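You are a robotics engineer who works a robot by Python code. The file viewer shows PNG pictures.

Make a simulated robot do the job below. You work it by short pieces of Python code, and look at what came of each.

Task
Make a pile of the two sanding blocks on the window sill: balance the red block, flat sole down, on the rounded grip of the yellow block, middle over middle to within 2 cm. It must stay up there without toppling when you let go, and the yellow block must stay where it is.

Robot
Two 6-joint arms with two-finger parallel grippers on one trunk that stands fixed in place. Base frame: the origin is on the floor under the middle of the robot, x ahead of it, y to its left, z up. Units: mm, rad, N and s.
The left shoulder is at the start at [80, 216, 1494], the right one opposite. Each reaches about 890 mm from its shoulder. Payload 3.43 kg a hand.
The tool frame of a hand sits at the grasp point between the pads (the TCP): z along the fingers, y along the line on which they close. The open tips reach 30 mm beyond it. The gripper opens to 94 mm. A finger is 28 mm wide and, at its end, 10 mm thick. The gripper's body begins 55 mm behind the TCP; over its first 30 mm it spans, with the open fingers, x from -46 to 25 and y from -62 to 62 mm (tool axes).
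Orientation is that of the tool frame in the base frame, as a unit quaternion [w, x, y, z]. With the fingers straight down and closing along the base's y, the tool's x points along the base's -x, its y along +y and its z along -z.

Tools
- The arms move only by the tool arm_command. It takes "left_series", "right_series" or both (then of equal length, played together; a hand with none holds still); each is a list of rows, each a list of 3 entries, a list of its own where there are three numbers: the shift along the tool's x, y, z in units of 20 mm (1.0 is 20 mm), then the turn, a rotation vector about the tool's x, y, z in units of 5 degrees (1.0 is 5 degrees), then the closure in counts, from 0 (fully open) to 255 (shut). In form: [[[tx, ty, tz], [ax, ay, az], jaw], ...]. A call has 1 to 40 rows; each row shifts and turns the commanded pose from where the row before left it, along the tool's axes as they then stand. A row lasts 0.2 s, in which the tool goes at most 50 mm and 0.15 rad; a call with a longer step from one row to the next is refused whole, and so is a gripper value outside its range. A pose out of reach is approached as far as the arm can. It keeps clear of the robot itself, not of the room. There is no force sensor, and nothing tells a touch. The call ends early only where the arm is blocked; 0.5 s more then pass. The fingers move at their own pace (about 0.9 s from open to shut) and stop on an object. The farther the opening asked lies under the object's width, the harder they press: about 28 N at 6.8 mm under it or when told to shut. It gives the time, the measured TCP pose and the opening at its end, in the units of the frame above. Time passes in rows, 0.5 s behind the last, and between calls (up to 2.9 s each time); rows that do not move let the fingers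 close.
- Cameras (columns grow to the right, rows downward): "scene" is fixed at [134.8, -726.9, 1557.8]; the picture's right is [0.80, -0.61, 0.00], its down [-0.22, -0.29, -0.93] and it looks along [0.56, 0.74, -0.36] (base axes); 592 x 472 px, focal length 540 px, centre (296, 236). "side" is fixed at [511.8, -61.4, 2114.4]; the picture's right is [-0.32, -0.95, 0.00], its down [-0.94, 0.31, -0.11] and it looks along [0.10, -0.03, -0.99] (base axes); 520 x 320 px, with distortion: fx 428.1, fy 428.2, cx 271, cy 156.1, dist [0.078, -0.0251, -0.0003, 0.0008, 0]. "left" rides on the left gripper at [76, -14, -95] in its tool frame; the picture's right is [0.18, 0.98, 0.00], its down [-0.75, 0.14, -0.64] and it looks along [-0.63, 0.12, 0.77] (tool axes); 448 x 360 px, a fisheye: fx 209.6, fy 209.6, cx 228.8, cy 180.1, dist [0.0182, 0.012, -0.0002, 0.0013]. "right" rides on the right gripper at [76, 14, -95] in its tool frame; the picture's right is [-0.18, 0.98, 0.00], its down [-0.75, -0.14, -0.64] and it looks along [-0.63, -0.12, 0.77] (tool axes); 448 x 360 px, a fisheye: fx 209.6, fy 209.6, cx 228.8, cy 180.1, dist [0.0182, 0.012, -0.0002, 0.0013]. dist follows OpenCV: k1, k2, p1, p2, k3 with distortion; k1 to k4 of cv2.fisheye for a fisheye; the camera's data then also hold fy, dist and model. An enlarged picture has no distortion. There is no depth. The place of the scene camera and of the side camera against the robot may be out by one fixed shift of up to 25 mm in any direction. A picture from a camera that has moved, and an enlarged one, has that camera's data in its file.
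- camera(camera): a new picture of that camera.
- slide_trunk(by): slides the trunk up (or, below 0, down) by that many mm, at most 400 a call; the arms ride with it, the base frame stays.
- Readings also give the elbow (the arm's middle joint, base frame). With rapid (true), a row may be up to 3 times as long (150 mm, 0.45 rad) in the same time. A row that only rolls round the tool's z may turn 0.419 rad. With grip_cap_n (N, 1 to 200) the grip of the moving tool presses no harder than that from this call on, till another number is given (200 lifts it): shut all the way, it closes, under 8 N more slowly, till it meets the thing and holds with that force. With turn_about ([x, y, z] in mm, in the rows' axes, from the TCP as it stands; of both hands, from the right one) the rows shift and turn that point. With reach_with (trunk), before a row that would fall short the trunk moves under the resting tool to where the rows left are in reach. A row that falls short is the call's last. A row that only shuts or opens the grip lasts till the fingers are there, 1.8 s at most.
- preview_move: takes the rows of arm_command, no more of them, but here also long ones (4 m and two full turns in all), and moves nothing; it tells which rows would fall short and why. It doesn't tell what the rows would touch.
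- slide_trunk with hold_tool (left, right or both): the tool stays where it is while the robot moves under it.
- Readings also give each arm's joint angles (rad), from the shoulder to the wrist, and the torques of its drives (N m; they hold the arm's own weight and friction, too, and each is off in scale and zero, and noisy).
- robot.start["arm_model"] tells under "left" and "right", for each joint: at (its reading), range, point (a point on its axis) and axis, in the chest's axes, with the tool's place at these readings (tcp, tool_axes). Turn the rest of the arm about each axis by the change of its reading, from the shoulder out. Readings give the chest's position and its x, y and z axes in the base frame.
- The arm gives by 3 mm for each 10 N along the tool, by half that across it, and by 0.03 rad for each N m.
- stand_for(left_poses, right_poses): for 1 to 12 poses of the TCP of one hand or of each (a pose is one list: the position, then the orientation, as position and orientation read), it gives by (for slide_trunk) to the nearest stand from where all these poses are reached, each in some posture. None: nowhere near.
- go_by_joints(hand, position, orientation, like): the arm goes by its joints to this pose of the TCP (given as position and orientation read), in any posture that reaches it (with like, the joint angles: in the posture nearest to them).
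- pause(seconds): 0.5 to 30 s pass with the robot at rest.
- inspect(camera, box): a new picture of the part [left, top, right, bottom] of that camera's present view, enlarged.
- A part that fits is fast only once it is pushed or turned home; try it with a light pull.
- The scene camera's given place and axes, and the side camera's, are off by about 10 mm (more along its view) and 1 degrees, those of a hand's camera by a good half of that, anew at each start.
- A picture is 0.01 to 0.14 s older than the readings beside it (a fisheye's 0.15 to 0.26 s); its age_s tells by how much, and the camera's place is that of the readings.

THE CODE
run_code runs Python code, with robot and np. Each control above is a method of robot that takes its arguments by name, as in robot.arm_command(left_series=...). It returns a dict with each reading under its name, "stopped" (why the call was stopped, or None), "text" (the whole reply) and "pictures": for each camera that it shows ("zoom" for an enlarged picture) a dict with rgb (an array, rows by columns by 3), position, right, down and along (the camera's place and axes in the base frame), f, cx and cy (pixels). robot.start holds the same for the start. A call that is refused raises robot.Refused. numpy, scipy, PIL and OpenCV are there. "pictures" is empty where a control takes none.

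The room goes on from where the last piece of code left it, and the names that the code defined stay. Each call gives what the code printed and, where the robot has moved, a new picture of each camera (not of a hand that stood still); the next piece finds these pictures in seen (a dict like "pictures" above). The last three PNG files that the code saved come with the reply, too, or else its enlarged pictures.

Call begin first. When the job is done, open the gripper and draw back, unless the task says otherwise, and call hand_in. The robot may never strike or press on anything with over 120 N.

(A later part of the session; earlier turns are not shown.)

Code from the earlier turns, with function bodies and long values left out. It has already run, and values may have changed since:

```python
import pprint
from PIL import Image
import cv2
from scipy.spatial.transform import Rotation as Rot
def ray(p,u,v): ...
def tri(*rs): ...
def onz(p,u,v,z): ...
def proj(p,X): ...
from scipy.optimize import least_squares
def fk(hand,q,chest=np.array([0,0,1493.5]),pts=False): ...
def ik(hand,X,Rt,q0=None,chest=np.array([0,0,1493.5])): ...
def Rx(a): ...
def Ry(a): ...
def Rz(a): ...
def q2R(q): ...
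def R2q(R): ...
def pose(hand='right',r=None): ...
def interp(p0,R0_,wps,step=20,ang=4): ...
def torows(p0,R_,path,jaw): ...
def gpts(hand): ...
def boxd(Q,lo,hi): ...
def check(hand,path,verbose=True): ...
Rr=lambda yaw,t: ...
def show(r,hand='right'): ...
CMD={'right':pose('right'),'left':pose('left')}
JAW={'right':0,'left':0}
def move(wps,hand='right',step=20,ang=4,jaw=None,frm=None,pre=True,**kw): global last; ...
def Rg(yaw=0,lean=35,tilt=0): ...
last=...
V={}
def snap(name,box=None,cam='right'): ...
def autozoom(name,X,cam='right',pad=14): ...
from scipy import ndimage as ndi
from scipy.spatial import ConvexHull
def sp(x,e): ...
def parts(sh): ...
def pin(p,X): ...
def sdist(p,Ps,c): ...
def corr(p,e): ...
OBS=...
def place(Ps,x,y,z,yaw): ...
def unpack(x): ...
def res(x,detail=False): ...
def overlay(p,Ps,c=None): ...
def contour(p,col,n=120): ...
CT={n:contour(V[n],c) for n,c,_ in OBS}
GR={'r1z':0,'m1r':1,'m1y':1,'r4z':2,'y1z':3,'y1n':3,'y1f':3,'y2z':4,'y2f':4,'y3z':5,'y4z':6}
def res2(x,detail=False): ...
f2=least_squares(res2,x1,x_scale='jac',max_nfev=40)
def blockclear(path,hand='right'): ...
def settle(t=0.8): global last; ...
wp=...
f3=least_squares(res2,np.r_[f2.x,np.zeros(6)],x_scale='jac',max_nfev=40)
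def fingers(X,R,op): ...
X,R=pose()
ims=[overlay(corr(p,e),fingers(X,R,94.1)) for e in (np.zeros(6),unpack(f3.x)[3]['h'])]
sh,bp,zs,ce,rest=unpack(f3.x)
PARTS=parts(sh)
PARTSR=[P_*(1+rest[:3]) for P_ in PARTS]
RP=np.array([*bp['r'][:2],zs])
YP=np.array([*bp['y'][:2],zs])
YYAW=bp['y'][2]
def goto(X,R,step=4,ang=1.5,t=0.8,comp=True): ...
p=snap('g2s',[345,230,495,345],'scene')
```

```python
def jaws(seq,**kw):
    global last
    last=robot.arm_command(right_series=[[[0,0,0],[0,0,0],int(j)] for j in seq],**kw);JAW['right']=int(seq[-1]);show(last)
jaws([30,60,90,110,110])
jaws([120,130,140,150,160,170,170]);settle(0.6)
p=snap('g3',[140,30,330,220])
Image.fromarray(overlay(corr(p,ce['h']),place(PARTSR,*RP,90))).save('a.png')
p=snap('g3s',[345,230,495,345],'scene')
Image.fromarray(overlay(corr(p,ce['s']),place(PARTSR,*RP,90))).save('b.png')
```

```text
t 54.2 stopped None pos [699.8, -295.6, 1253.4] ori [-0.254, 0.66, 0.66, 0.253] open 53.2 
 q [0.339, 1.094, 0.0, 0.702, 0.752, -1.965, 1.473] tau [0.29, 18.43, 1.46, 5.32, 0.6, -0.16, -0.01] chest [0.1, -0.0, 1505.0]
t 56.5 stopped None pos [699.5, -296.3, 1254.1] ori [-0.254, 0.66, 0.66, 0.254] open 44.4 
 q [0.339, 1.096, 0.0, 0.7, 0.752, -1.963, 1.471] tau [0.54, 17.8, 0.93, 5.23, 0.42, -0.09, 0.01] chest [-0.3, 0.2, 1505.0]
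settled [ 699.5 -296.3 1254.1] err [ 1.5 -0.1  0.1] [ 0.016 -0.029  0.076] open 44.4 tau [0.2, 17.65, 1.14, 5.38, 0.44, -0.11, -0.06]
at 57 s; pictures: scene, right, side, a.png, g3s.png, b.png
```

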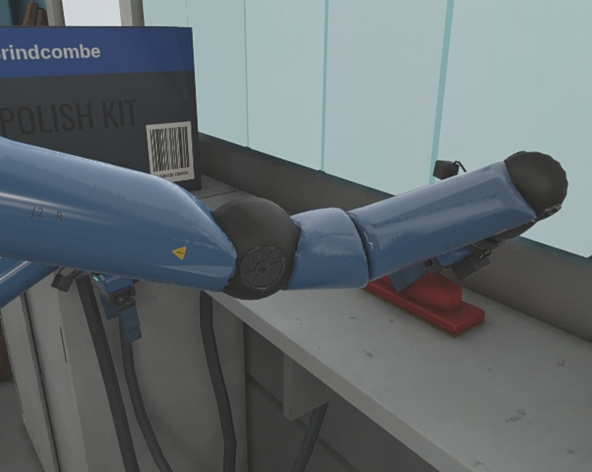

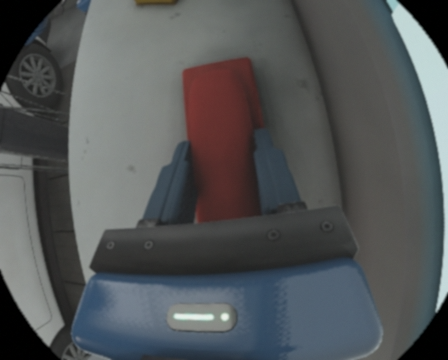

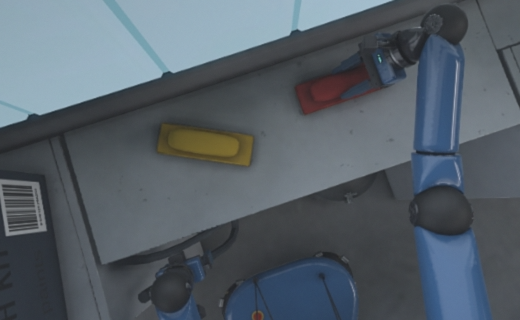

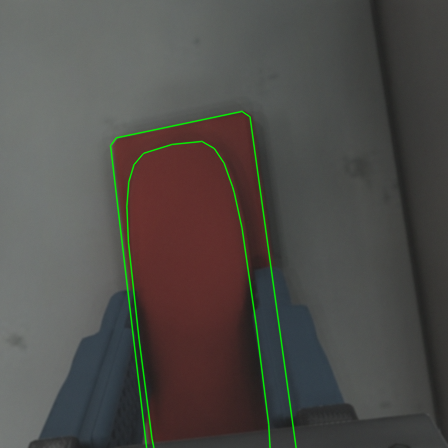

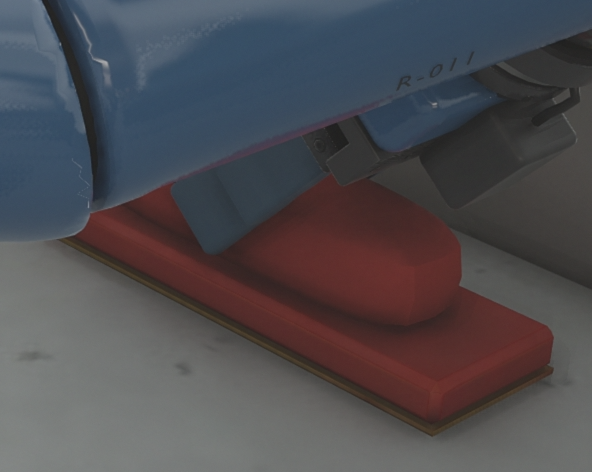

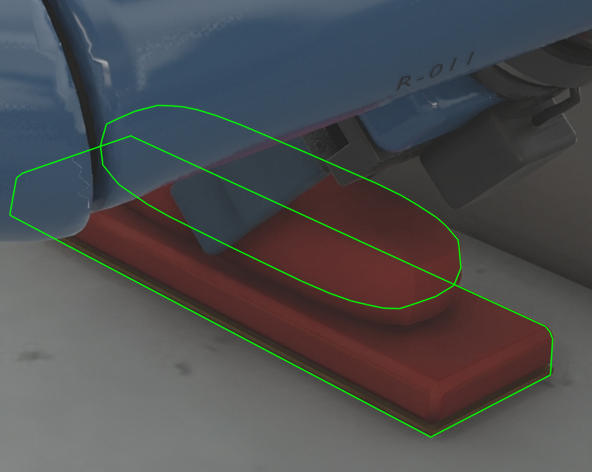

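```python
Xg,Rgm=pose();BT=(Rgm.T@(RP-Xg),Rgm.T@Rz(90))   # block in tool frame
X0,R0c=CMD['right']
move([(X0+[0,3,16],R0c)],step=2.5);settle(0.8)
def held(BT=None,ps=None):
    X,R=ps or pose();b,B=BT or globals()['BT'];return X+R@b,R@B
def heldparts(BT=None,ps=None):
    c,B=held(BT,ps);return [P_@B.T+c for P_ in PARTSR]
p=snap('g4',[140,30,330,220])
Image.fromarray(overlay(corr(p,ce['h']),heldparts())).save('a.png')
p=snap('g4s',[345,220,495,340],'scene')
Image.fromarray(overlay(corr(p,ce['s']),heldparts())).save('b.png')
def carrycheck(path):
    S=np.array([(x,y,0) for x in np.linspace(-100,100,21) for y in np.linspace(-33,33,5)],float)
    for X,R in path:
        c,B=held(None,(X,R));Q=S@B.T+c;q=(Q-YP)@Rz(YYAW)
        print(X.round(0),'sill %.0f yellow %.0f xmax %.0f'%(Q[:,2].min()-zs,min(boxd(q,(-100,-33,0),(100,33,18.5)),boxd(q,(-75,-23,0),(75,23,53.5))),Q[:,0].max()))
wp=[([700,-265,1283],Rg(0,42,6)),([700,-225,1310],Rg(-4,42,12)),([692,-160,1335],Rg(-14,42,12)),([675,-60,1340],Rg(-27,42,0)),([669,26,1335],Rg(-27,42,0))]
path=interp(*CMD['right'],wp,step=25,ang=8);check('right',path);carrycheck(path)
```

```text
t 59.0 stopped None pos [699.4, -294.0, 1270.3] ori [-0.254, 0.66, 0.66, 0.254] open 45.0 
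 q [0.335, 1.1, 0.0, 0.742, 0.766, -1.993, 1.508] tau [-0.24, 18.36, 0.77, 4.51, 0.6, -0.09, -0.02] chest [0.1, -0.0, 1505.0]
 err [ 1.4 -0.8  0.3] [ 0.016 -0.029  0.076]
settled [ 699.6 -294.  1270.3] err [ 1.6 -0.8  0.3] [-0.059  0.047  0.105] open 40.0 tau [0.19, 19.47, 0.92, 5.59, 0.81, -0.03, -0.06]
[ 699. -279. 1276.] [ 0.32  1.05 -0.    0.87  0.79 -2.    1.55] 0.01 sill/win/cab/arm [ 47.  22. 257. 127.] elb [ 395. -319. 1355.]
[ 700. -265. 1283.] [ 0.3   1.01 -0.    0.97  0.81 -1.99  1.57] 0.019 sill/win/cab/arm [ 50.  21. 271. 119.] elb [ 391. -312. 1343.]
[ 700. -245. 1296.] [ 0.27  0.96  0.    1.11  0.83 -1.97  1.65] 0.035 sill/win/cab/arm [ 61.  20. 296. 110.] elb [ 386. -301. 1327.]
[ 700. -225. 1310.] [ 0.24  0.92  0.    1.23  0.83 -1.95  1.72] 0.059 sill/win/cab/arm [ 72.  19. 320. 105.] elb [ 382. -291. 1316.]
[ 697. -203. 1318.] [ 0.21  0.89 -0.    1.32  0.81 -1.93  1.83] 0.072 sill/win/cab/arm [ 80.  22. 347. 100.] elb [ 378. -278. 1306.]
[ 695. -182. 1327.] [ 0.17  0.87 -0.    1.41  0.79 -1.92  1.93] 0.087 sill/win/cab/arm [ 88.  24. 369.  98.] elb [ 376. -266. 1299.]
[ 692. -160. 1335.] [ 0.13  0.85  0.    1.48  0.75 -1.91  2.02] 0.101 sill/win/cab/arm [ 97.  26. 390.  96.] elb [ 374. -253. 1293.]
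[ 689. -140. 1336.] [ 0.09  0.84  0.    1.51  0.74 -1.9   2.12] 0.103 sill/win/cab/arm [100.  29. 405.  95.] elb [ 373. -242. 1290.]
[ 685. -120. 1337.] [ 0.05  0.83 -0.    1.53  0.72 -1.9   2.21] 0.106 sill/win/cab/arm [103.  32. 420.  94.] elb [ 372. -231. 1288.]
[ 682. -100. 1338.] [ 0.01  0.83 -0.    1.55  0.69 -1.9   2.3 ] 0.11 sill/win/cab/arm [106.  35. 435.  94.] elb [ 371. -220. 1287.]
[ 678.  -80. 1339.] [-0.02  0.82  0.    1.56  0.67 -1.89  2.39] 0.114 sill/win/cab/arm [110.  39. 451.  94.] elb [ 370. -209. 1286.]
[ 675.  -60. 1340.] [-0.06  0.82  0.    1.57  0.65 -1.89  2.48] 0.12 sill/win/cab/arm [113.  43. 468.  94.] elb [ 370. -198. 1285.]
[ 674.  -38. 1339.] [-0.1   0.82  0.    1.57  0.63 -1.87  2.5 ] 0.139 sill/win/cab/arm [112.  44. 487.  95.] elb [ 368. -186. 1285.]
[ 672.  -17. 1338.] [-0.14  0.82 -0.    1.56  0.6  -1.85  2.52] 0.159 sill/win/cab/arm [111.  46. 506.  95.] elb [ 367. -174. 1285.]
[ 670.    4. 1336.] [-0.18  0.82  0.    1.55  0.58 -1.83  2.54] 0.181 sill/win/cab/arm [110.  47. 525.  97.] elb [ 365. -163. 1285.]
[ 669.   26. 1335.] [-0.22  0.83  0.    1.54  0.56 -1.8   2.56] 0.204 sill/win/cab/arm [108.  49. 545.  98.] elb [ 364. -151. 1287.]
[ 699. -279. 1276.] sill 21 yellow 102 xmax 735
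[ 700. -265. 1283.] sill 26 yellow 89 xmax 739
[ 700. -245. 1296.] sill 38 yellow 73 xmax 746
[ 700. -225. 1310.] sill 50 yellow 63 xmax 752
[ 697. -203. 1318.] sill 58 yellow 57 xmax 755
[ 695. -182. 1327.] sill 67 yellow 47 xmax 759
[ 692. -160. 1335.] sill 75 yellow 43 xmax 762
[ 689. -140. 1336.] sill 77 yellow 36 xmax 761
[ 685. -120. 1337.] sill 79 yellow 32 xmax 759
[ 682. -100. 1338.] sill 81 yellow 29 xmax 758
[ 678.  -80. 1339.] sill 83 yellow 30 xmax 757
[ 675.  -60. 1340.] sill 86 yellow 32 xmax 755
[ 674.  -38. 1339.] sill 84 yellow 31 xmax 753
[ 672.  -17. 1338.] sill 83 yellow 30 xmax 752
[ 670.    4. 1336.] sill 82 yellow 28 xmax 750
[ 669.   26. 1335.] sill 81 yellow 27 xmax 749
at 60 s; pictures: scene, right, side, a.png, g4s.png, b.png
```

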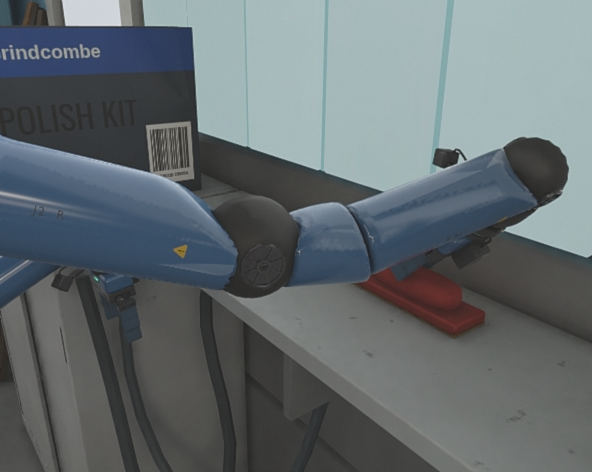

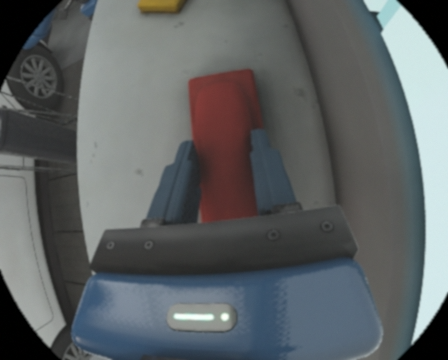

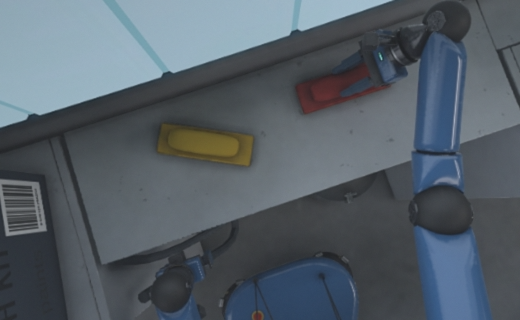

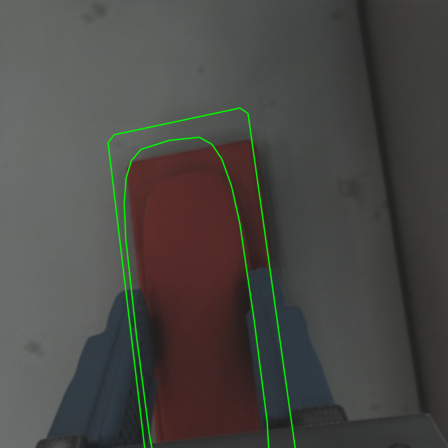

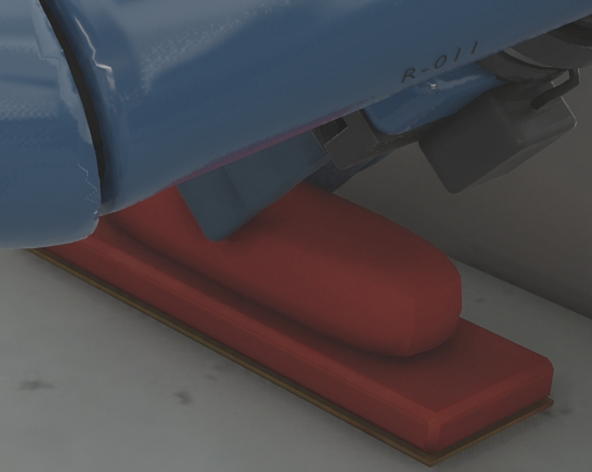

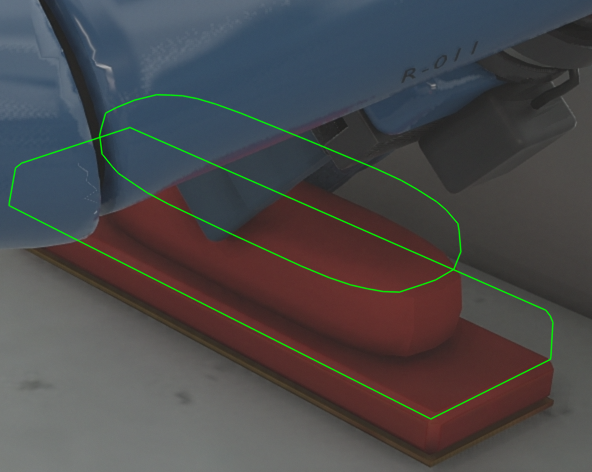

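```python
def fitpose(views,c0,B0,PS=None,col='r',masks=None,prior=(10,5),verbose=True,plot='a.png'):
    PS=PS or PARTSR;C=[]
    for i,(n,cam) in enumerate(views):
        c=contour(V[n],col,200)
        if masks and masks[i] is not None: c=c[masks[i](c)]
        C.append(c)
    cams=[corr(V[n],ce[cam]) for n,cam in views]
    def mk(x): return c0+x[:3],Rot.from_rotvec(np.radians(x[3:])).as_matrix()@B0
    def rs(x,sc):
        c,B=mk(x);W_=[P_@B.T+c for P_ in PS];o=[]
        for p,ct in zip(cams,C):
            d=sdist(p,W_,ct)*np.linalg.norm(c-p['position'])/p['f']/sc
            o.append(np.sign(d)*np.sqrt(np.log1p(d*d))*0.7)
        return np.r_[np.concatenate(o),x[:3]/prior[0],x[3:]/prior[1]]
    x=np.zeros(6)
    for sc in (3,1,.4): f=least_squares(rs,x,args=(sc,));x=f.x
    c,B=mk(x)
    if verbose: print('centre',c,'yaw/pitch/roll',Rot.from_matrix(B).as_euler('ZYX',degrees=True),'sd',np.sqrt(np.diag(np.linalg.inv(f.jac.T@f.jac))))
    if plot:
        ims=[overlay(p,[P_@B.T+c for P_ in PS],ct) for p,ct in zip(cams,C)]
        H=max(i.shape[0] for i in ims)
        Image.fromarray(np.hstack([np.pad(i,((0,H-i.shape[0]),(0,0),(0,0))) for i in ims])).save(plot)
    return c,B
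for i in range(3):
    settle(0.5)
snap('g5',[140,30,330,220]);snap('g5s',[345,220,495,340],'scene');snap('g5d',[285,45,405,125],'side')
snap('g5f',[160,110,300,220])
snap('g5t',[375,245,455,310],'scene')
fitpose([('g5','h'),('g5s','s'),('g5d','d')],RP,Rz(90),masks=[lambda c:c[:,1]<265,lambda c:(c[:,1]>260),None]);
```

```text
settled [ 699.9 -294.  1270.3] err [ 1.9 -0.8  0.3] [ 0.016 -0.029  0.076] open 40.0 tau [0.17, 19.29, 1.06, 5.63, 1.0, -0.07, -0.01]
settled [ 700.7 -294.4 1269.5] err [ 2.7 -1.2 -0.5] [ 0.016 -0.029  0.076] open 40.0 tau [0.24, 19.25, 1.03, 6.14, 0.88, -0.17, -0.03]
settled [ 700.7 -294.4 1269.5] err [ 2.7 -1.2 -0.5] [ 0.016 -0.029  0.076] open 40.0 tau [0.3, 19.1, 0.58, 5.65, 0.94, -0.1, -0.01]
centre [ 701.223 -287.452 1198.444] yaw/pitch/roll [89.032  0.566  0.659] sd [0.069 0.093 0.112 0.065 0.192 0.06 ]
at 61 s; pictures: scene, side, g5f.png, g5t.png, a.png
```

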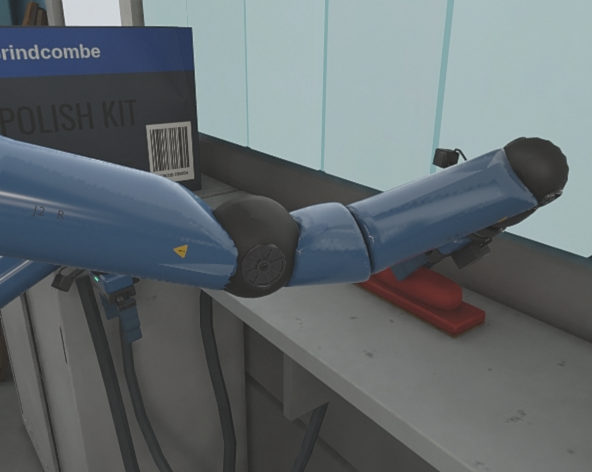

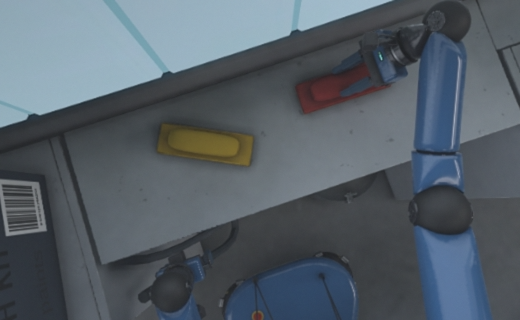

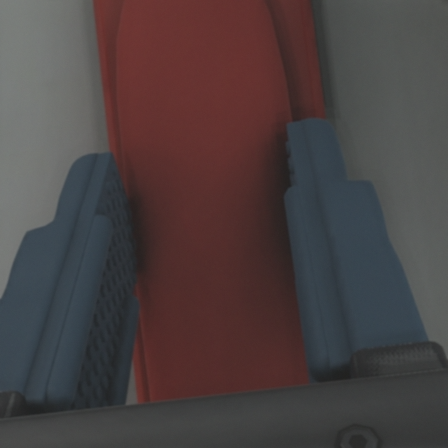

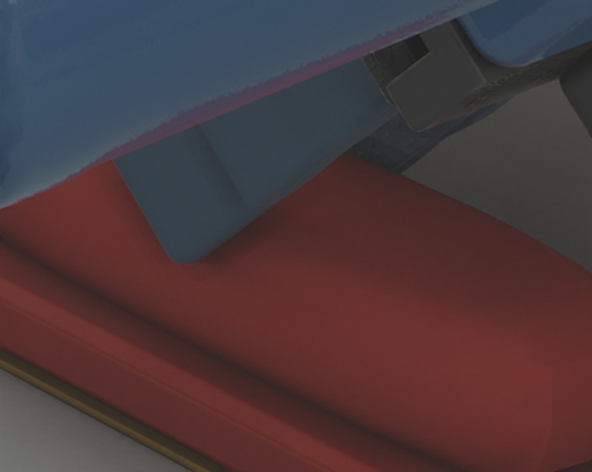

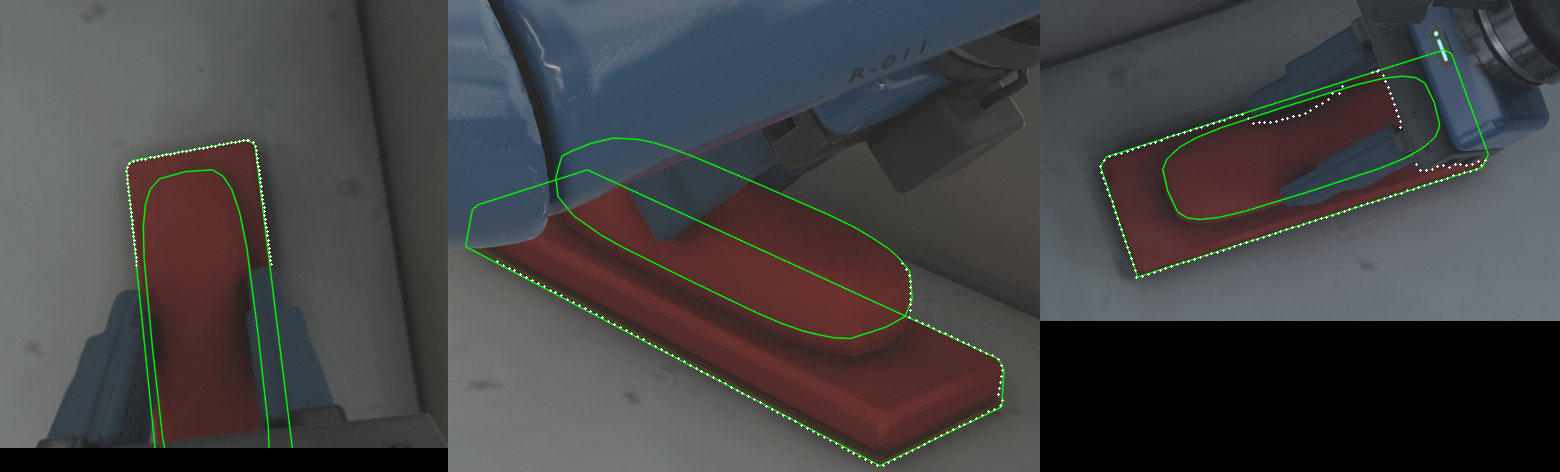

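```python
jaws([140,110,90,90,90]);settle(0.5)
snap('g6',[140,30,330,220]);snap('g6s',[345,220,495,340],'scene');snap('g6d',[285,45,405,125],'side')
c,B=fitpose([('g6','h'),('g6s','s'),('g6d','d')],RP,Rz(90),masks=[lambda c:c[:,1]<265,lambda c:(c[:,1]>260),lambda c:c[:,0]<200])
ryaw=Rot.from_matrix(B).as_euler('ZYX',degrees=True)[0]
RP=np.array([c[0],c[1],zs])
goto(RP+Rz(ryaw)@[-11,0,53.3],Rg(ryaw-90,42,0),step=3)
snap('g6t',[375,245,455,310],'scene');
```

```text
t 62.7 stopped None pos [700.1, -294.8, 1270.8] ori [-0.254, 0.66, 0.66, 0.254] open 60.7 
 q [0.335, 1.098, 0.0, 0.745, 0.766, -1.997, 1.51] tau [0.38, 18.14, 1.08, 5.36, 0.66, -0.13, -0.01] chest [-0.1, 0.1, 1505.0]
settled [ 700.2 -294.8 1270.7] err [ 2.2 -1.6  0.7] [ 0.016 -0.029  0.076] open 60.7 tau [0.06, 18.15, 0.94, 5.46, 0.61, -0.14, -0.02]
centre [ 700.287 -286.895 1199.616] yaw/pitch/roll [89.429 -0.387 -0.213] sd [0.113 0.091 0.119 0.064 0.18  0.086]
t 64.9 stopped None pos [698.5, -296.8, 1251.1] ori [-0.254, 0.663, 0.657, 0.254] open 60.7 
 q [0.34, 1.087, 0.0, 0.712, 0.754, -1.962, 1.48] tau [0.08, 17.87, 0.93, 5.44, 0.65, -0.16, -0.04] chest [0.1, -0.0, 1505.0]
 err [ 0.523 -0.505 -0.631] [0.116 0.145 0.193]
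settled [ 698.6 -296.7 1251.3] err [ 0.623 -0.405 -0.431] [0.04  0.069 0.164] open 60.7 tau [0.27, 18.3, 1.02, 5.39, 0.65, -0.13, 0.01]
at 66 s; pictures: scene, right, side, g6d.png, a.png, g6t.png
```

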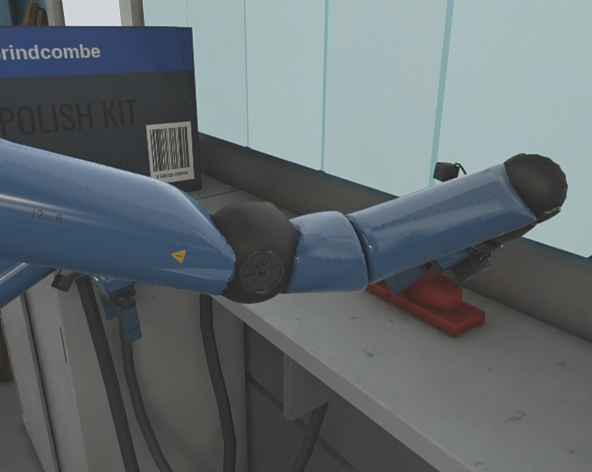

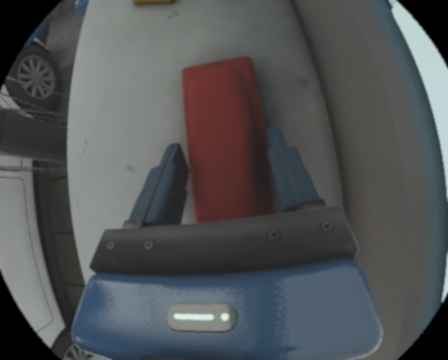

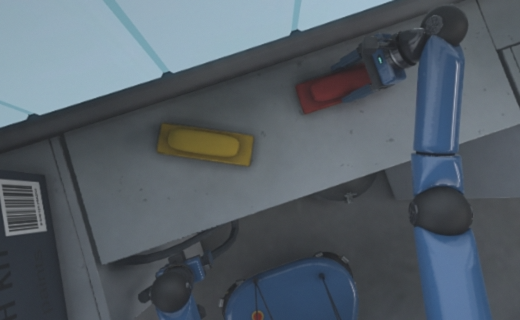

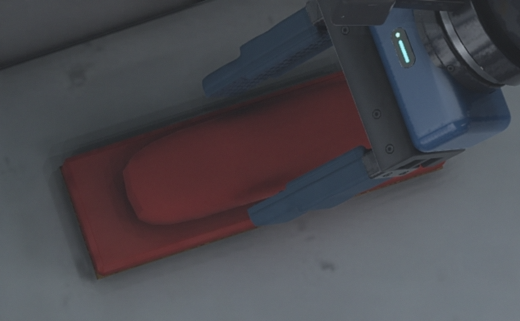

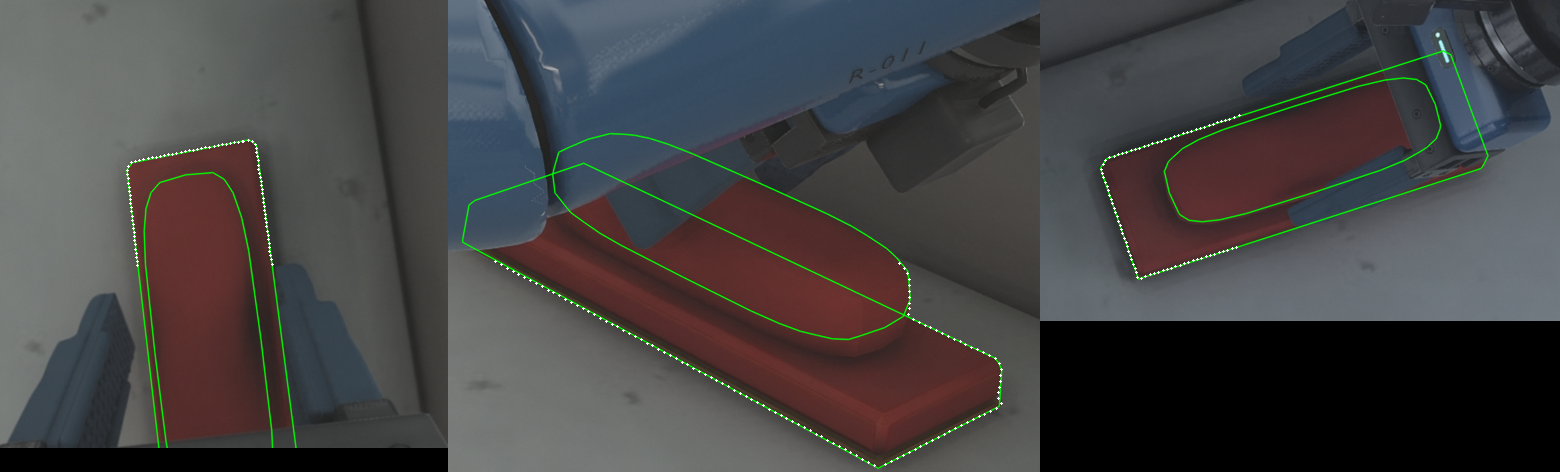

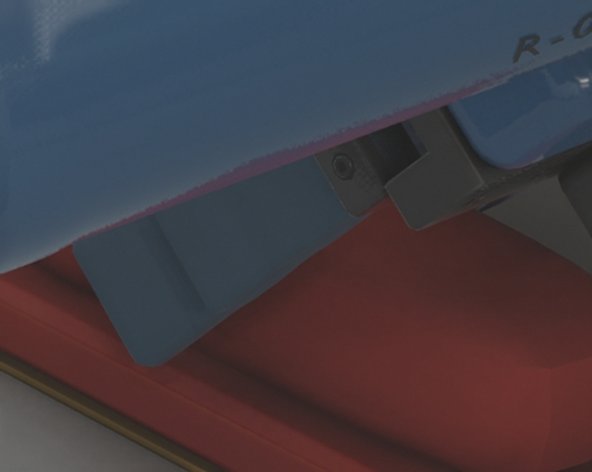

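```python
goto(RP+Rz(ryaw)@[-11,0,52.8],Rg(ryaw-90,42,0),step=3)
jaws([105,120,135,150,180,255,255,255]);settle(0.6);settle(0.6)
Xg,Rgm=pose();BT=(Rgm.T@(RP-Xg),Rgm.T@Rz(ryaw))
snap('g7s',[345,220,495,340],'scene')
X0,R0c=CMD['right']
move([(X0+[0,0,5],R0c)],step=1.25);settle(0.5)
snap('g8s',[345,220,495,340],'scene');settle(1);settle(1)
snap('g9s',[345,220,495,340],'scene');snap('g9',[140,30,330,220])
c,B=fitpose([('g9','h'),('g9s','s')],*held(),masks=[lambda c:c[:,1]<265,lambda c:(c[:,1]>260)])
print(held()[0])
Image.fromarray(np.hstack([V[n]['rgb'] for n in('g7s','g8s','g9s')])).save('b.png')
```

```text
t 66.2 stopped None pos [701.6, -297.9, 1252.0] ori [-0.253, 0.662, 0.658, 0.254] open 60.7 
 q [0.34, 1.101, 0.0, 0.684, 0.75, -1.951, 1.468] tau [0.22, 17.93, 0.83, 5.58, 0.54, -0.16, -0.03] chest [-0.0, -0.0, 1505.0]
 err [ 2.045 -0.411 -0.362] [0.062 0.11  0.404]
settled [ 701.6 -297.9 1251.7] err [ 2.045 -0.411 -0.662] [0.063 0.168 0.253] open 60.7 tau [0.18, 18.04, 0.91, 5.55, 0.62, -0.15, -0.03]
t 69.8 stopped None pos [701.1, -298.2, 1252.5] ori [-0.254, 0.663, 0.657, 0.254] open 44.3 
 q [0.342, 1.101, 0.0, 0.684, 0.75, -1.953, 1.468] tau [0.36, 18.05, 1.27, 5.12, 0.49, -0.07, -0.02] chest [-0.3, 0.2, 1505.0]
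settled [ 701.1 -298.2 1252.5] err [ 1.545 -0.711  0.138] [0.139 0.243 0.282] open 44.3 tau [0.5, 18.11, 1.02, 4.98, 0.54, -0.07, -0.02]
settled [ 701.1 -298.2 1252.5] err [ 1.545 -0.711  0.138] [0.139 0.243 0.282] open 44.3 tau [-0.04, 17.7, 0.67, 5.11, 0.48, -0.1, -0.01]
t 72.1 stopped None pos [700.3, -299.0, 1255.4] ori [-0.254, 0.663, 0.657, 0.254] open 44.3 
 q [0.34, 1.098, 0.0, 0.703, 0.752, -1.963, 1.482] tau [0.6, 19.44, 1.11, 5.78, 1.05, -0.22, -0.04] chest [0.1, -0.0, 1505.0]
 err [ 0.745 -1.511 -1.962] [0.139 0.243 0.282]
settled [ 700.4 -299.2 1255.1] err [ 0.845 -1.711 -2.262] [0.139 0.243 0.282] open 44.3 tau [0.09, 19.57, 1.18, 5.96, 0.92, -0.18, -0.01]
settled [ 700.4 -299.2 1255.1] err [ 0.845 -1.711 -2.262] [0.139 0.243 0.282] open 44.3 tau [0.39, 18.87, 0.92, 6.04, 0.97, -0.17, -0.04]
settled [ 700.4 -299.2 1255.1] err [ 0.845 -1.711 -2.262] [0.139 0.243 0.282] open 44.3 tau [0.19, 19.46, 0.81, 5.84, 0.9, -0.18, -0.02]
centre [ 700.651 -288.394 1203.155] yaw/pitch/roll [88.906  0.576  0.333] sd [0.139 0.166 0.177 0.061 0.19  0.125]
[ 699.587 -287.895 1201.731]
at 75 s; pictures: scene, right, side, g9.png, a.png, b.png
```

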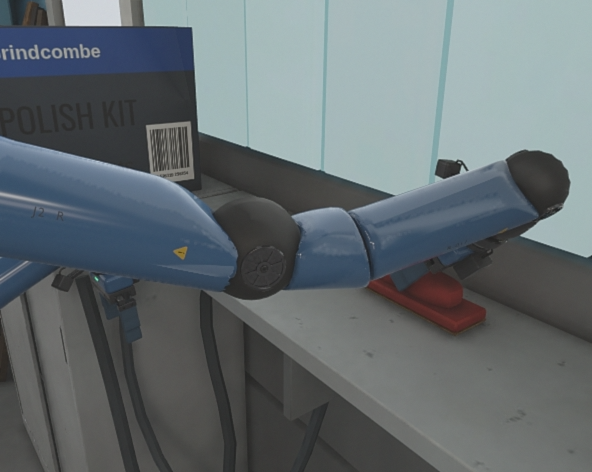

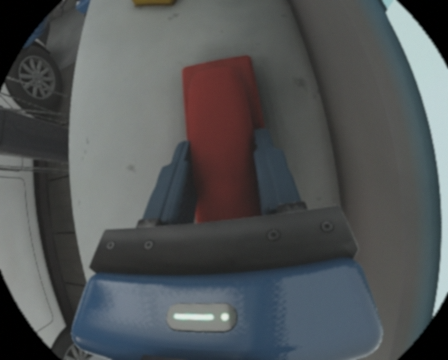

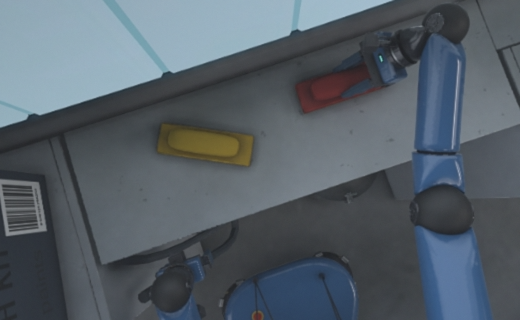

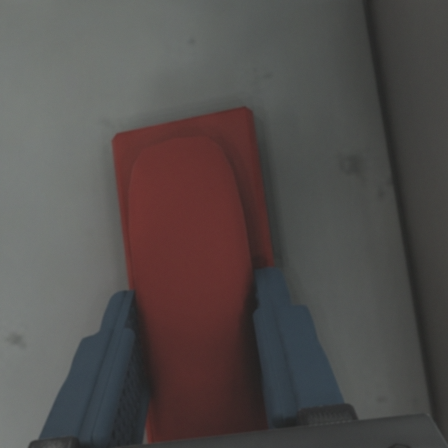

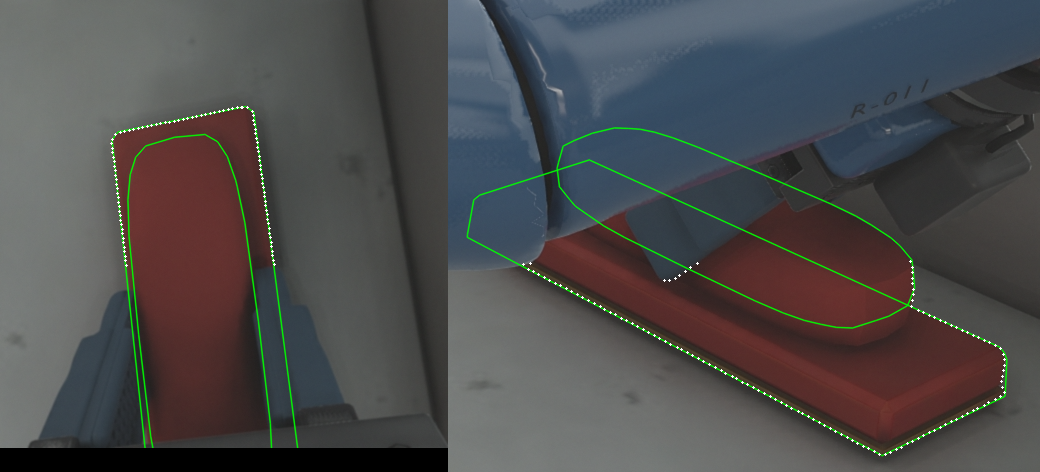

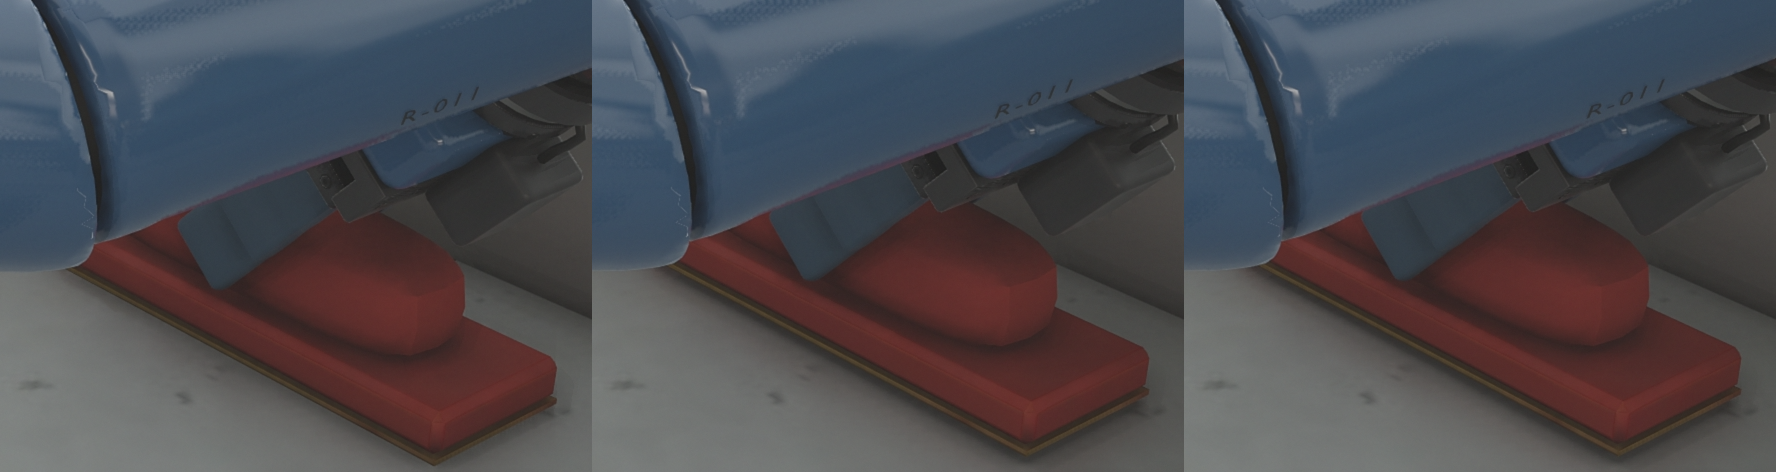

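```python
X0,R0c=CMD['right']
move([(X0+[0,3,12],R0c)],step=2.5);settle(1);settle(3)
snap('g10s',[345,220,495,340],'scene');snap('g10',[140,30,330,220])
c,B=fitpose([('g10','h'),('g10s','s')],*held(),masks=[lambda c:c[:,1]<265,lambda c:(c[:,1]>260)])
print(held()[0])
def diffimg(a,b):
    A=V[a]['rgb'].astype(float);B_=V[b]['rgb'].astype(float)
    fa=(A[...,0]-A[...,2])/A.sum(2)>.1;fb=(B_[...,0]-B_[...,2])/B_.sum(2)>.1
    print('mask diff px',(fa^fb).sum(),'of',fa.sum())
diffimg('g9','g10')
```

```text
t 76.5 stopped None pos [701.7, -295.3, 1269.6] ori [-0.254, 0.663, 0.657, 0.254] open 44.3 
 q [0.335, 1.103, 0.0, 0.735, 0.764, -1.986, 1.513] tau [-0.07, 19.2, 1.2, 5.77, 0.91, -0.21, -0.01] chest [-0.1, -1.2, 1504.9]
 err [ 2.145 -0.811  0.238] [0.139 0.243 0.282]
settled [ 701.6 -295.3 1269.4] err [ 2.045 -0.811  0.038] [0.139 0.243 0.282] open 44.3 tau [0.04, 19.47, 0.83, 6.01, 0.94, -0.17, -0.01]
settled [ 701.6 -295.3 1269.4] err [ 2.045 -0.811  0.038] [0.139 0.243 0.282] open 44.3 tau [0.18, 19.41, 1.36, 5.99, 0.87, -0.11, -0.04]
centre [ 702.365 -283.359 1214.792] yaw/pitch/roll [89.032  0.718 -0.746] sd [0.153 0.177 0.192 0.059 0.187 0.133]
[ 700.787 -283.995 1216.031]
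mask diff px 433 of 39257
at 81 s; pictures: scene, right, side, g10s.png, g10.png, a.png
```

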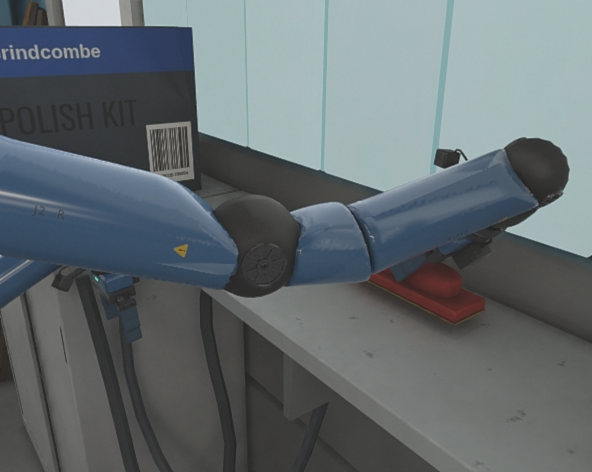

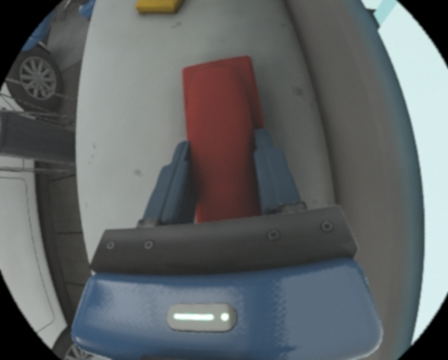

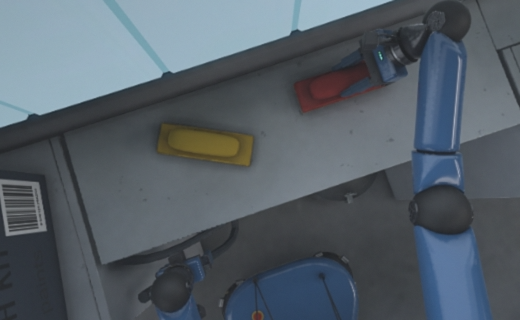

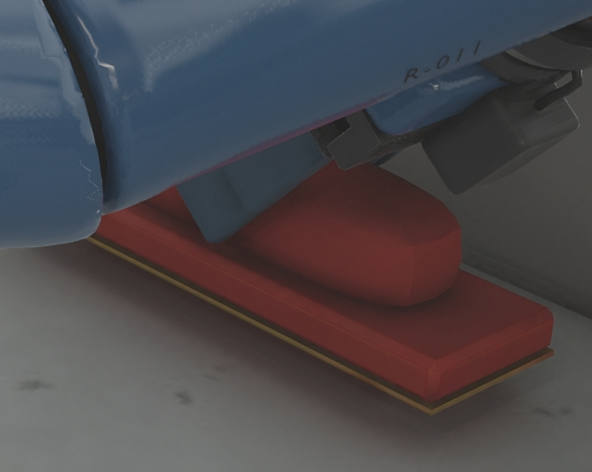

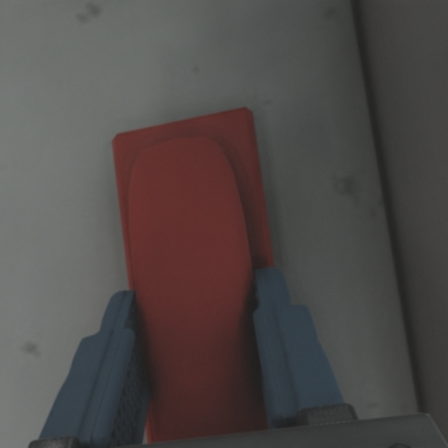

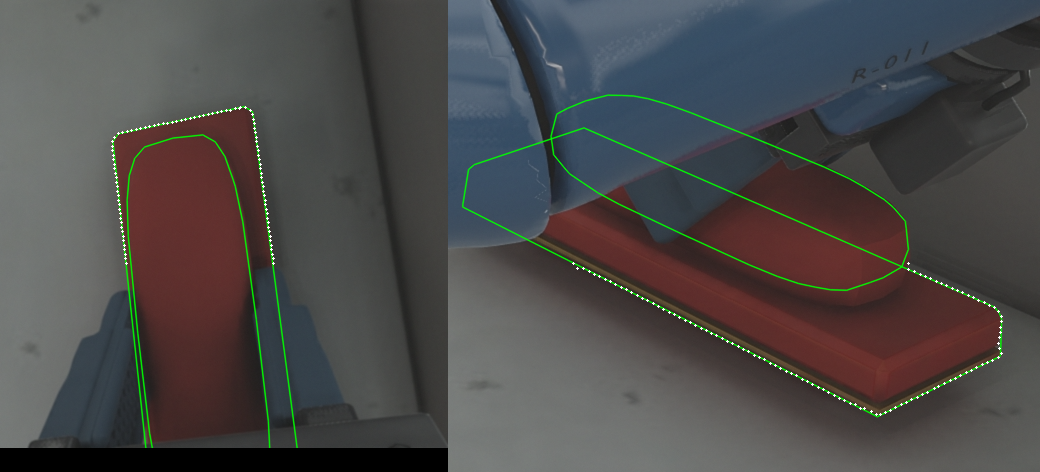

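```python
wp=[([700,-265,1280],Rg(0,42,6)),([700,-225,1303],Rg(-4,42,11)),([692,-160,1325],Rg(-14,42,9))]
path=interp(*CMD['right'],wp,step=25,ang=8);check('right',path);carrycheck(path)
move(wp,step=7,ang=1.5);settle(0.8)
snap('c1',[140,30,330,220]);diffimg('g10','c1')
```

```text
[ 700. -280. 1275.] [ 0.32  1.04  0.    0.87  0.79 -1.99  1.55] 0.018 sill/win/cab/arm [ 45.  21. 256. 127.] elb [ 395. -320. 1355.]
[ 700. -265. 1280.] [ 0.3   1.   -0.    0.97  0.81 -1.98  1.57] 0.024 sill/win/cab/arm [ 47.  21. 270. 118.] elb [ 391. -312. 1342.]
[ 700. -245. 1292.] [ 0.27  0.96  0.    1.1   0.82 -1.97  1.65] 0.039 sill/win/cab/arm [ 56.  21. 294. 109.] elb [ 386. -302. 1327.]
[ 700. -225. 1303.] [ 0.24  0.92 -0.    1.21  0.82 -1.95  1.72] 0.061 sill/win/cab/arm [ 65.  20. 318. 103.] elb [ 381. -291. 1315.]
[ 697. -203. 1310.] [ 0.2   0.89  0.    1.3   0.81 -1.94  1.83] 0.071 sill/win/cab/arm [ 73.  22. 342.  99.] elb [ 378. -279. 1306.]
[ 695. -182. 1318.] [ 0.17  0.87 -0.    1.37  0.79 -1.92  1.93] 0.082 sill/win/cab/arm [ 81.  24. 362.  97.] elb [ 376. -267. 1300.]
[ 692. -160. 1325.] [ 0.13  0.85  0.    1.44  0.76 -1.91  2.04] 0.093 sill/win/cab/arm [ 89.  26. 383.  95.] elb [ 374. -254. 1294.]
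[ 700. -280. 1275.] sill 20 yellow 101 xmax 736
[ 700. -265. 1280.] sill 24 yellow 88 xmax 738
[ 700. -245. 1292.] sill 34 yellow 70 xmax 744
[ 700. -225. 1303.] sill 45 yellow 59 xmax 750
[ 697. -203. 1310.] sill 52 yellow 51 xmax 753
[ 695. -182. 1318.] sill 60 yellow 42 xmax 756
[ 692. -160. 1325.] sill 68 yellow 36 xmax 758
t 85.3 stopped None pos [692.4, -162.0, 1324.6] ori [-0.163, 0.717, 0.594, 0.327] open 44.3 
 q [0.133, 0.853, 0.0, 1.435, 0.768, -1.916, 2.035] tau [0.22, 16.61, 1.06, 5.72, 0.63, 0.49, -0.01] chest [-0.2, -0.7, 1504.9]
 err [ 0.4 -2.  -0.4] [ 0.115  0.077 -0.135]
settled [ 692.4 -162.3 1324.2] err [ 0.4 -2.3 -0.8] [ 0.115  0.077 -0.135] open 44.3 tau [0.45, 17.58, 1.15, 5.67, 0.72, 0.44, -0.02]
mask diff px 28897 of 39134
at 86 s; pictures: scene, right, side, c1.png
```

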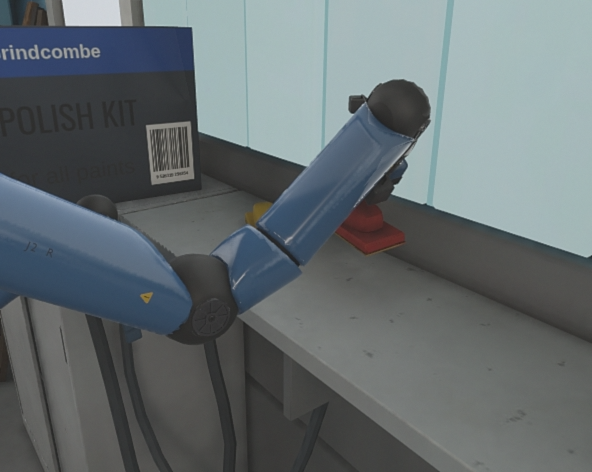

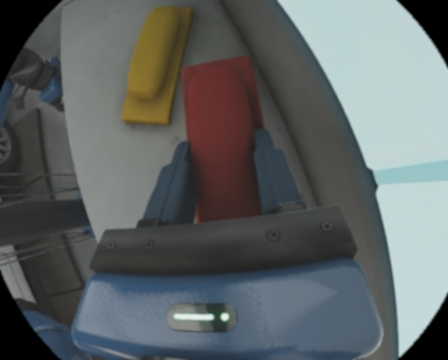

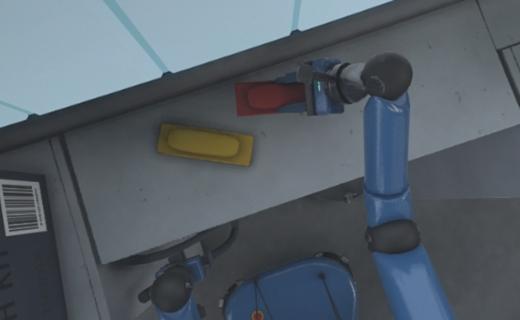

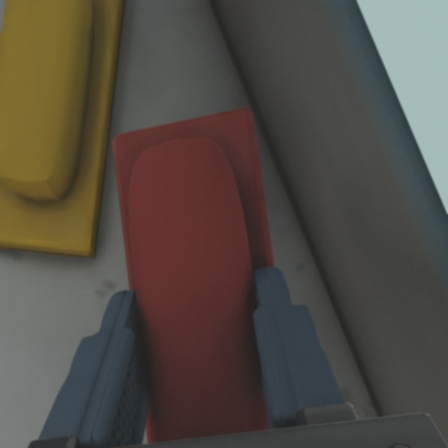

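```python
HT=sh[7]+sh[8];print('height',HT)
def toolfor(c,B):
    b,Bt=BT;R=B@Bt.T;return c-R@b,R
Xh,Rh=toolfor(YP+[0,0,HT+16],Rz(YYAW))
Xm,Rm=toolfor(YP+Rz(YYAW)@[-70,0,HT+20],Rz(YYAW))
wp=[(Xm,Rm),(Xh,Rh)]
path=interp(*CMD['right'],wp,step=25,ang=8);check('right',path);carrycheck(path)
move(wp,step=7,ang=1.5);settle(1.5)
snap('h1',[140,30,330,220]);snap('h1s',[220,165,320,265],'scene');snap('h1d',[145,105,265,185],'side');
```

```text
height 53.35025939120918
[ 683. -139. 1325.] [ 0.09  0.82 -0.    1.5   0.75 -1.92  2.12] 0.091 sill/win/cab/arm [ 91.  35. 399.  92.] elb [ 369. -243. 1286.]
[ 674. -119. 1325.] [ 0.05  0.8  -0.    1.55  0.73 -1.92  2.21] 0.09 sill/win/cab/arm [ 93.  43. 415.  90.] elb [ 365. -231. 1279.]
[ 665.  -98. 1325.] [ 0.01  0.78 -0.    1.6   0.71 -1.92  2.3 ] 0.091 sill/win/cab/arm [ 94.  52. 431.  90.] elb [ 360. -220. 1273.]
[ 656.  -78. 1326.] [-0.03  0.76  0.    1.65  0.69 -1.91  2.38] 0.092 sill/win/cab/arm [ 96.  61. 448.  90.] elb [ 355. -209. 1267.]
[ 647.  -57. 1326.] [-0.07  0.74  0.    1.69  0.66 -1.91  2.46] 0.095 sill/win/cab/arm [ 98.  70. 466.  91.] elb [ 350. -197. 1262.]
[ 638.  -36. 1326.] [-0.12  0.72  0.    1.72  0.64 -1.91  2.54] 0.098 sill/win/cab/arm [ 99.  79. 483.  92.] elb [ 346. -186. 1258.]
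[ 649.  -15. 1325.] [-0.15  0.75  0.    1.66  0.61 -1.87  2.54] 0.14 sill/win/cab/arm [ 98.  69. 502.  92.] elb [ 350. -175. 1265.]
[ 659.    5. 1323.] [-0.19  0.78 -0.    1.6   0.58 -1.82  2.54] 0.184 sill/win/cab/arm [ 96.  58. 521.  93.] elb [ 355. -164. 1273.]
[ 670.   26. 1322.] [-0.22  0.81  0.    1.53  0.56 -1.78  2.54] 0.23 sill/win/cab/arm [ 95.  48. 540.  95.] elb [ 360. -153. 1281.]
[ 683. -139. 1325.] sill 68 yellow 23 xmax 752
[ 674. -119. 1325.] sill 69 yellow 17 xmax 745
[ 665.  -98. 1325.] sill 70 yellow 17 xmax 738
[ 656.  -78. 1326.] sill 71 yellow 18 xmax 731
[ 647.  -57. 1326.] sill 72 yellow 19 xmax 724
[ 638.  -36. 1326.] sill 73 yellow 20 xmax 717
[ 649.  -15. 1325.] sill 72 yellow 19 xmax 728
[ 659.    5. 1323.] sill 71 yellow 17 xmax 739
[ 670.   26. 1322.] sill 69 yellow 16 xmax 749
t 92.7 stopped None pos [669.6, 24.9, 1322.7] ori [-0.192, 0.795, 0.488, 0.305] open 44.3 
 q [-0.218, 0.806, 0.0, 1.536, 0.567, -1.784, 2.541] tau [-0.63, 16.91, 1.01, 5.25, 0.52, 0.68, -0.03] chest [0.4, 0.9, 1504.1]
 err [-0.469 -1.189  0.85 ] [0.251 0.165 0.185]
settled [ 669.6   25.3 1322.5] err [-0.469 -0.789  0.65 ] [0.251 0.165 0.185] open 44.3 tau [0.17, 16.87, 0.86, 5.51, 0.57, 0.57, -0.02]
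at 94 s; pictures: scene, right, side, h1.png, h1s.png, h1d.png
```

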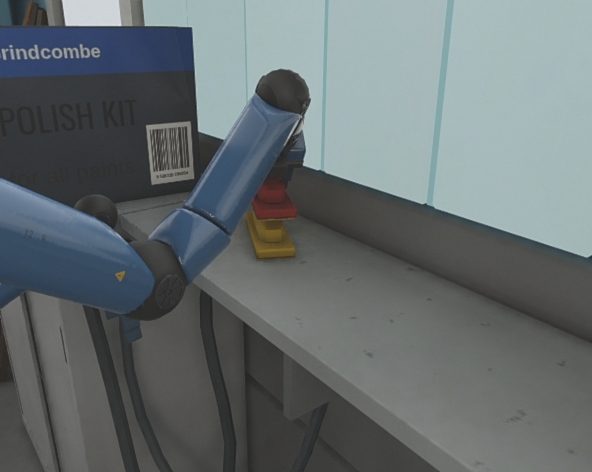

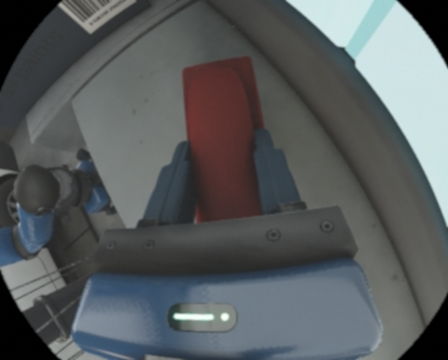

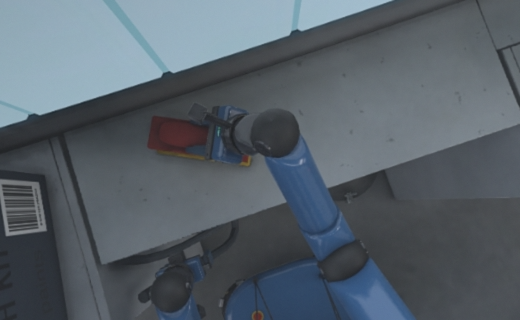

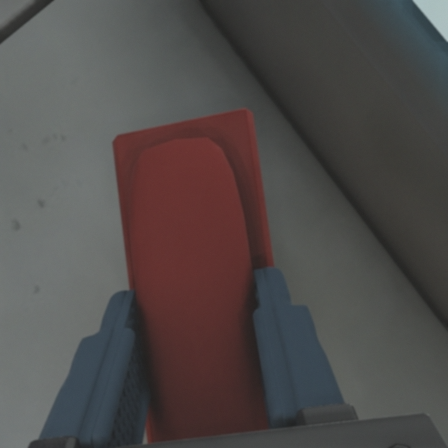

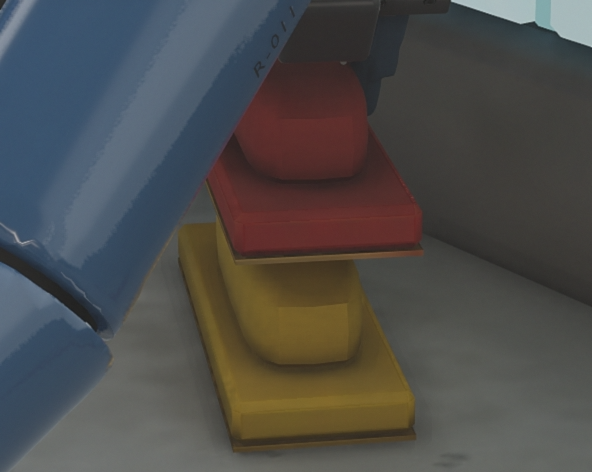

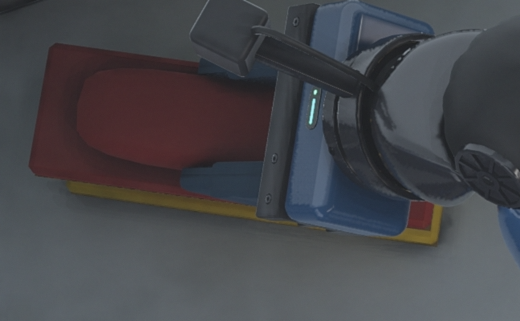

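```python
def contour2(p,col,n=200):
    # colour-specific outline (red against grey or yellow), without the brown paper
    a=ndi.gaussian_filter(p['rgb'].astype(float),(0.7,0.7,0))
    return a
def big(name,box,cam,Ps,k=2,gain=1.8):
    p=snap(name,box,cam);q=corr(p,ce[{'scene':'s','side':'d','right':'h'}[cam]])
    im=np.clip((cv2.resize(p['rgb'],None,fx=k,fy=k,interpolation=cv2.INTER_CUBIC).astype(float)-25)*gain,0,255).astype('uint8')
    for X in Ps:
        uv=(pin(q,X)+.5)*k-.5;cv2.polylines(im,[np.round(uv[ConvexHull(uv).vertices]*16).astype('int32')],True,(0,255,0),1,cv2.LINE_AA,4)
    return im
YPARTS=place(PARTS,*YP,YYAW)
Image.fromarray(big('h1s',[230,185,320,263],'scene',heldparts()+YPARTS)).save('a.png')
Image.fromarray(big('h1d',[140,105,260,180],'side',heldparts()+YPARTS)).save('b.png')
Image.fromarray(big('h1',[140,30,330,220],'right',heldparts())).save('c.png')
c,B=held();print(Rz(YYAW).T@(c-YP),Rot.from_matrix(B).as_euler('ZYX',degrees=True))
```

```text
[-0.781  0.339 70.034] [63.136 -0.148  0.261]
at 94 s; pictures: b.png, h1.png, c.png
```

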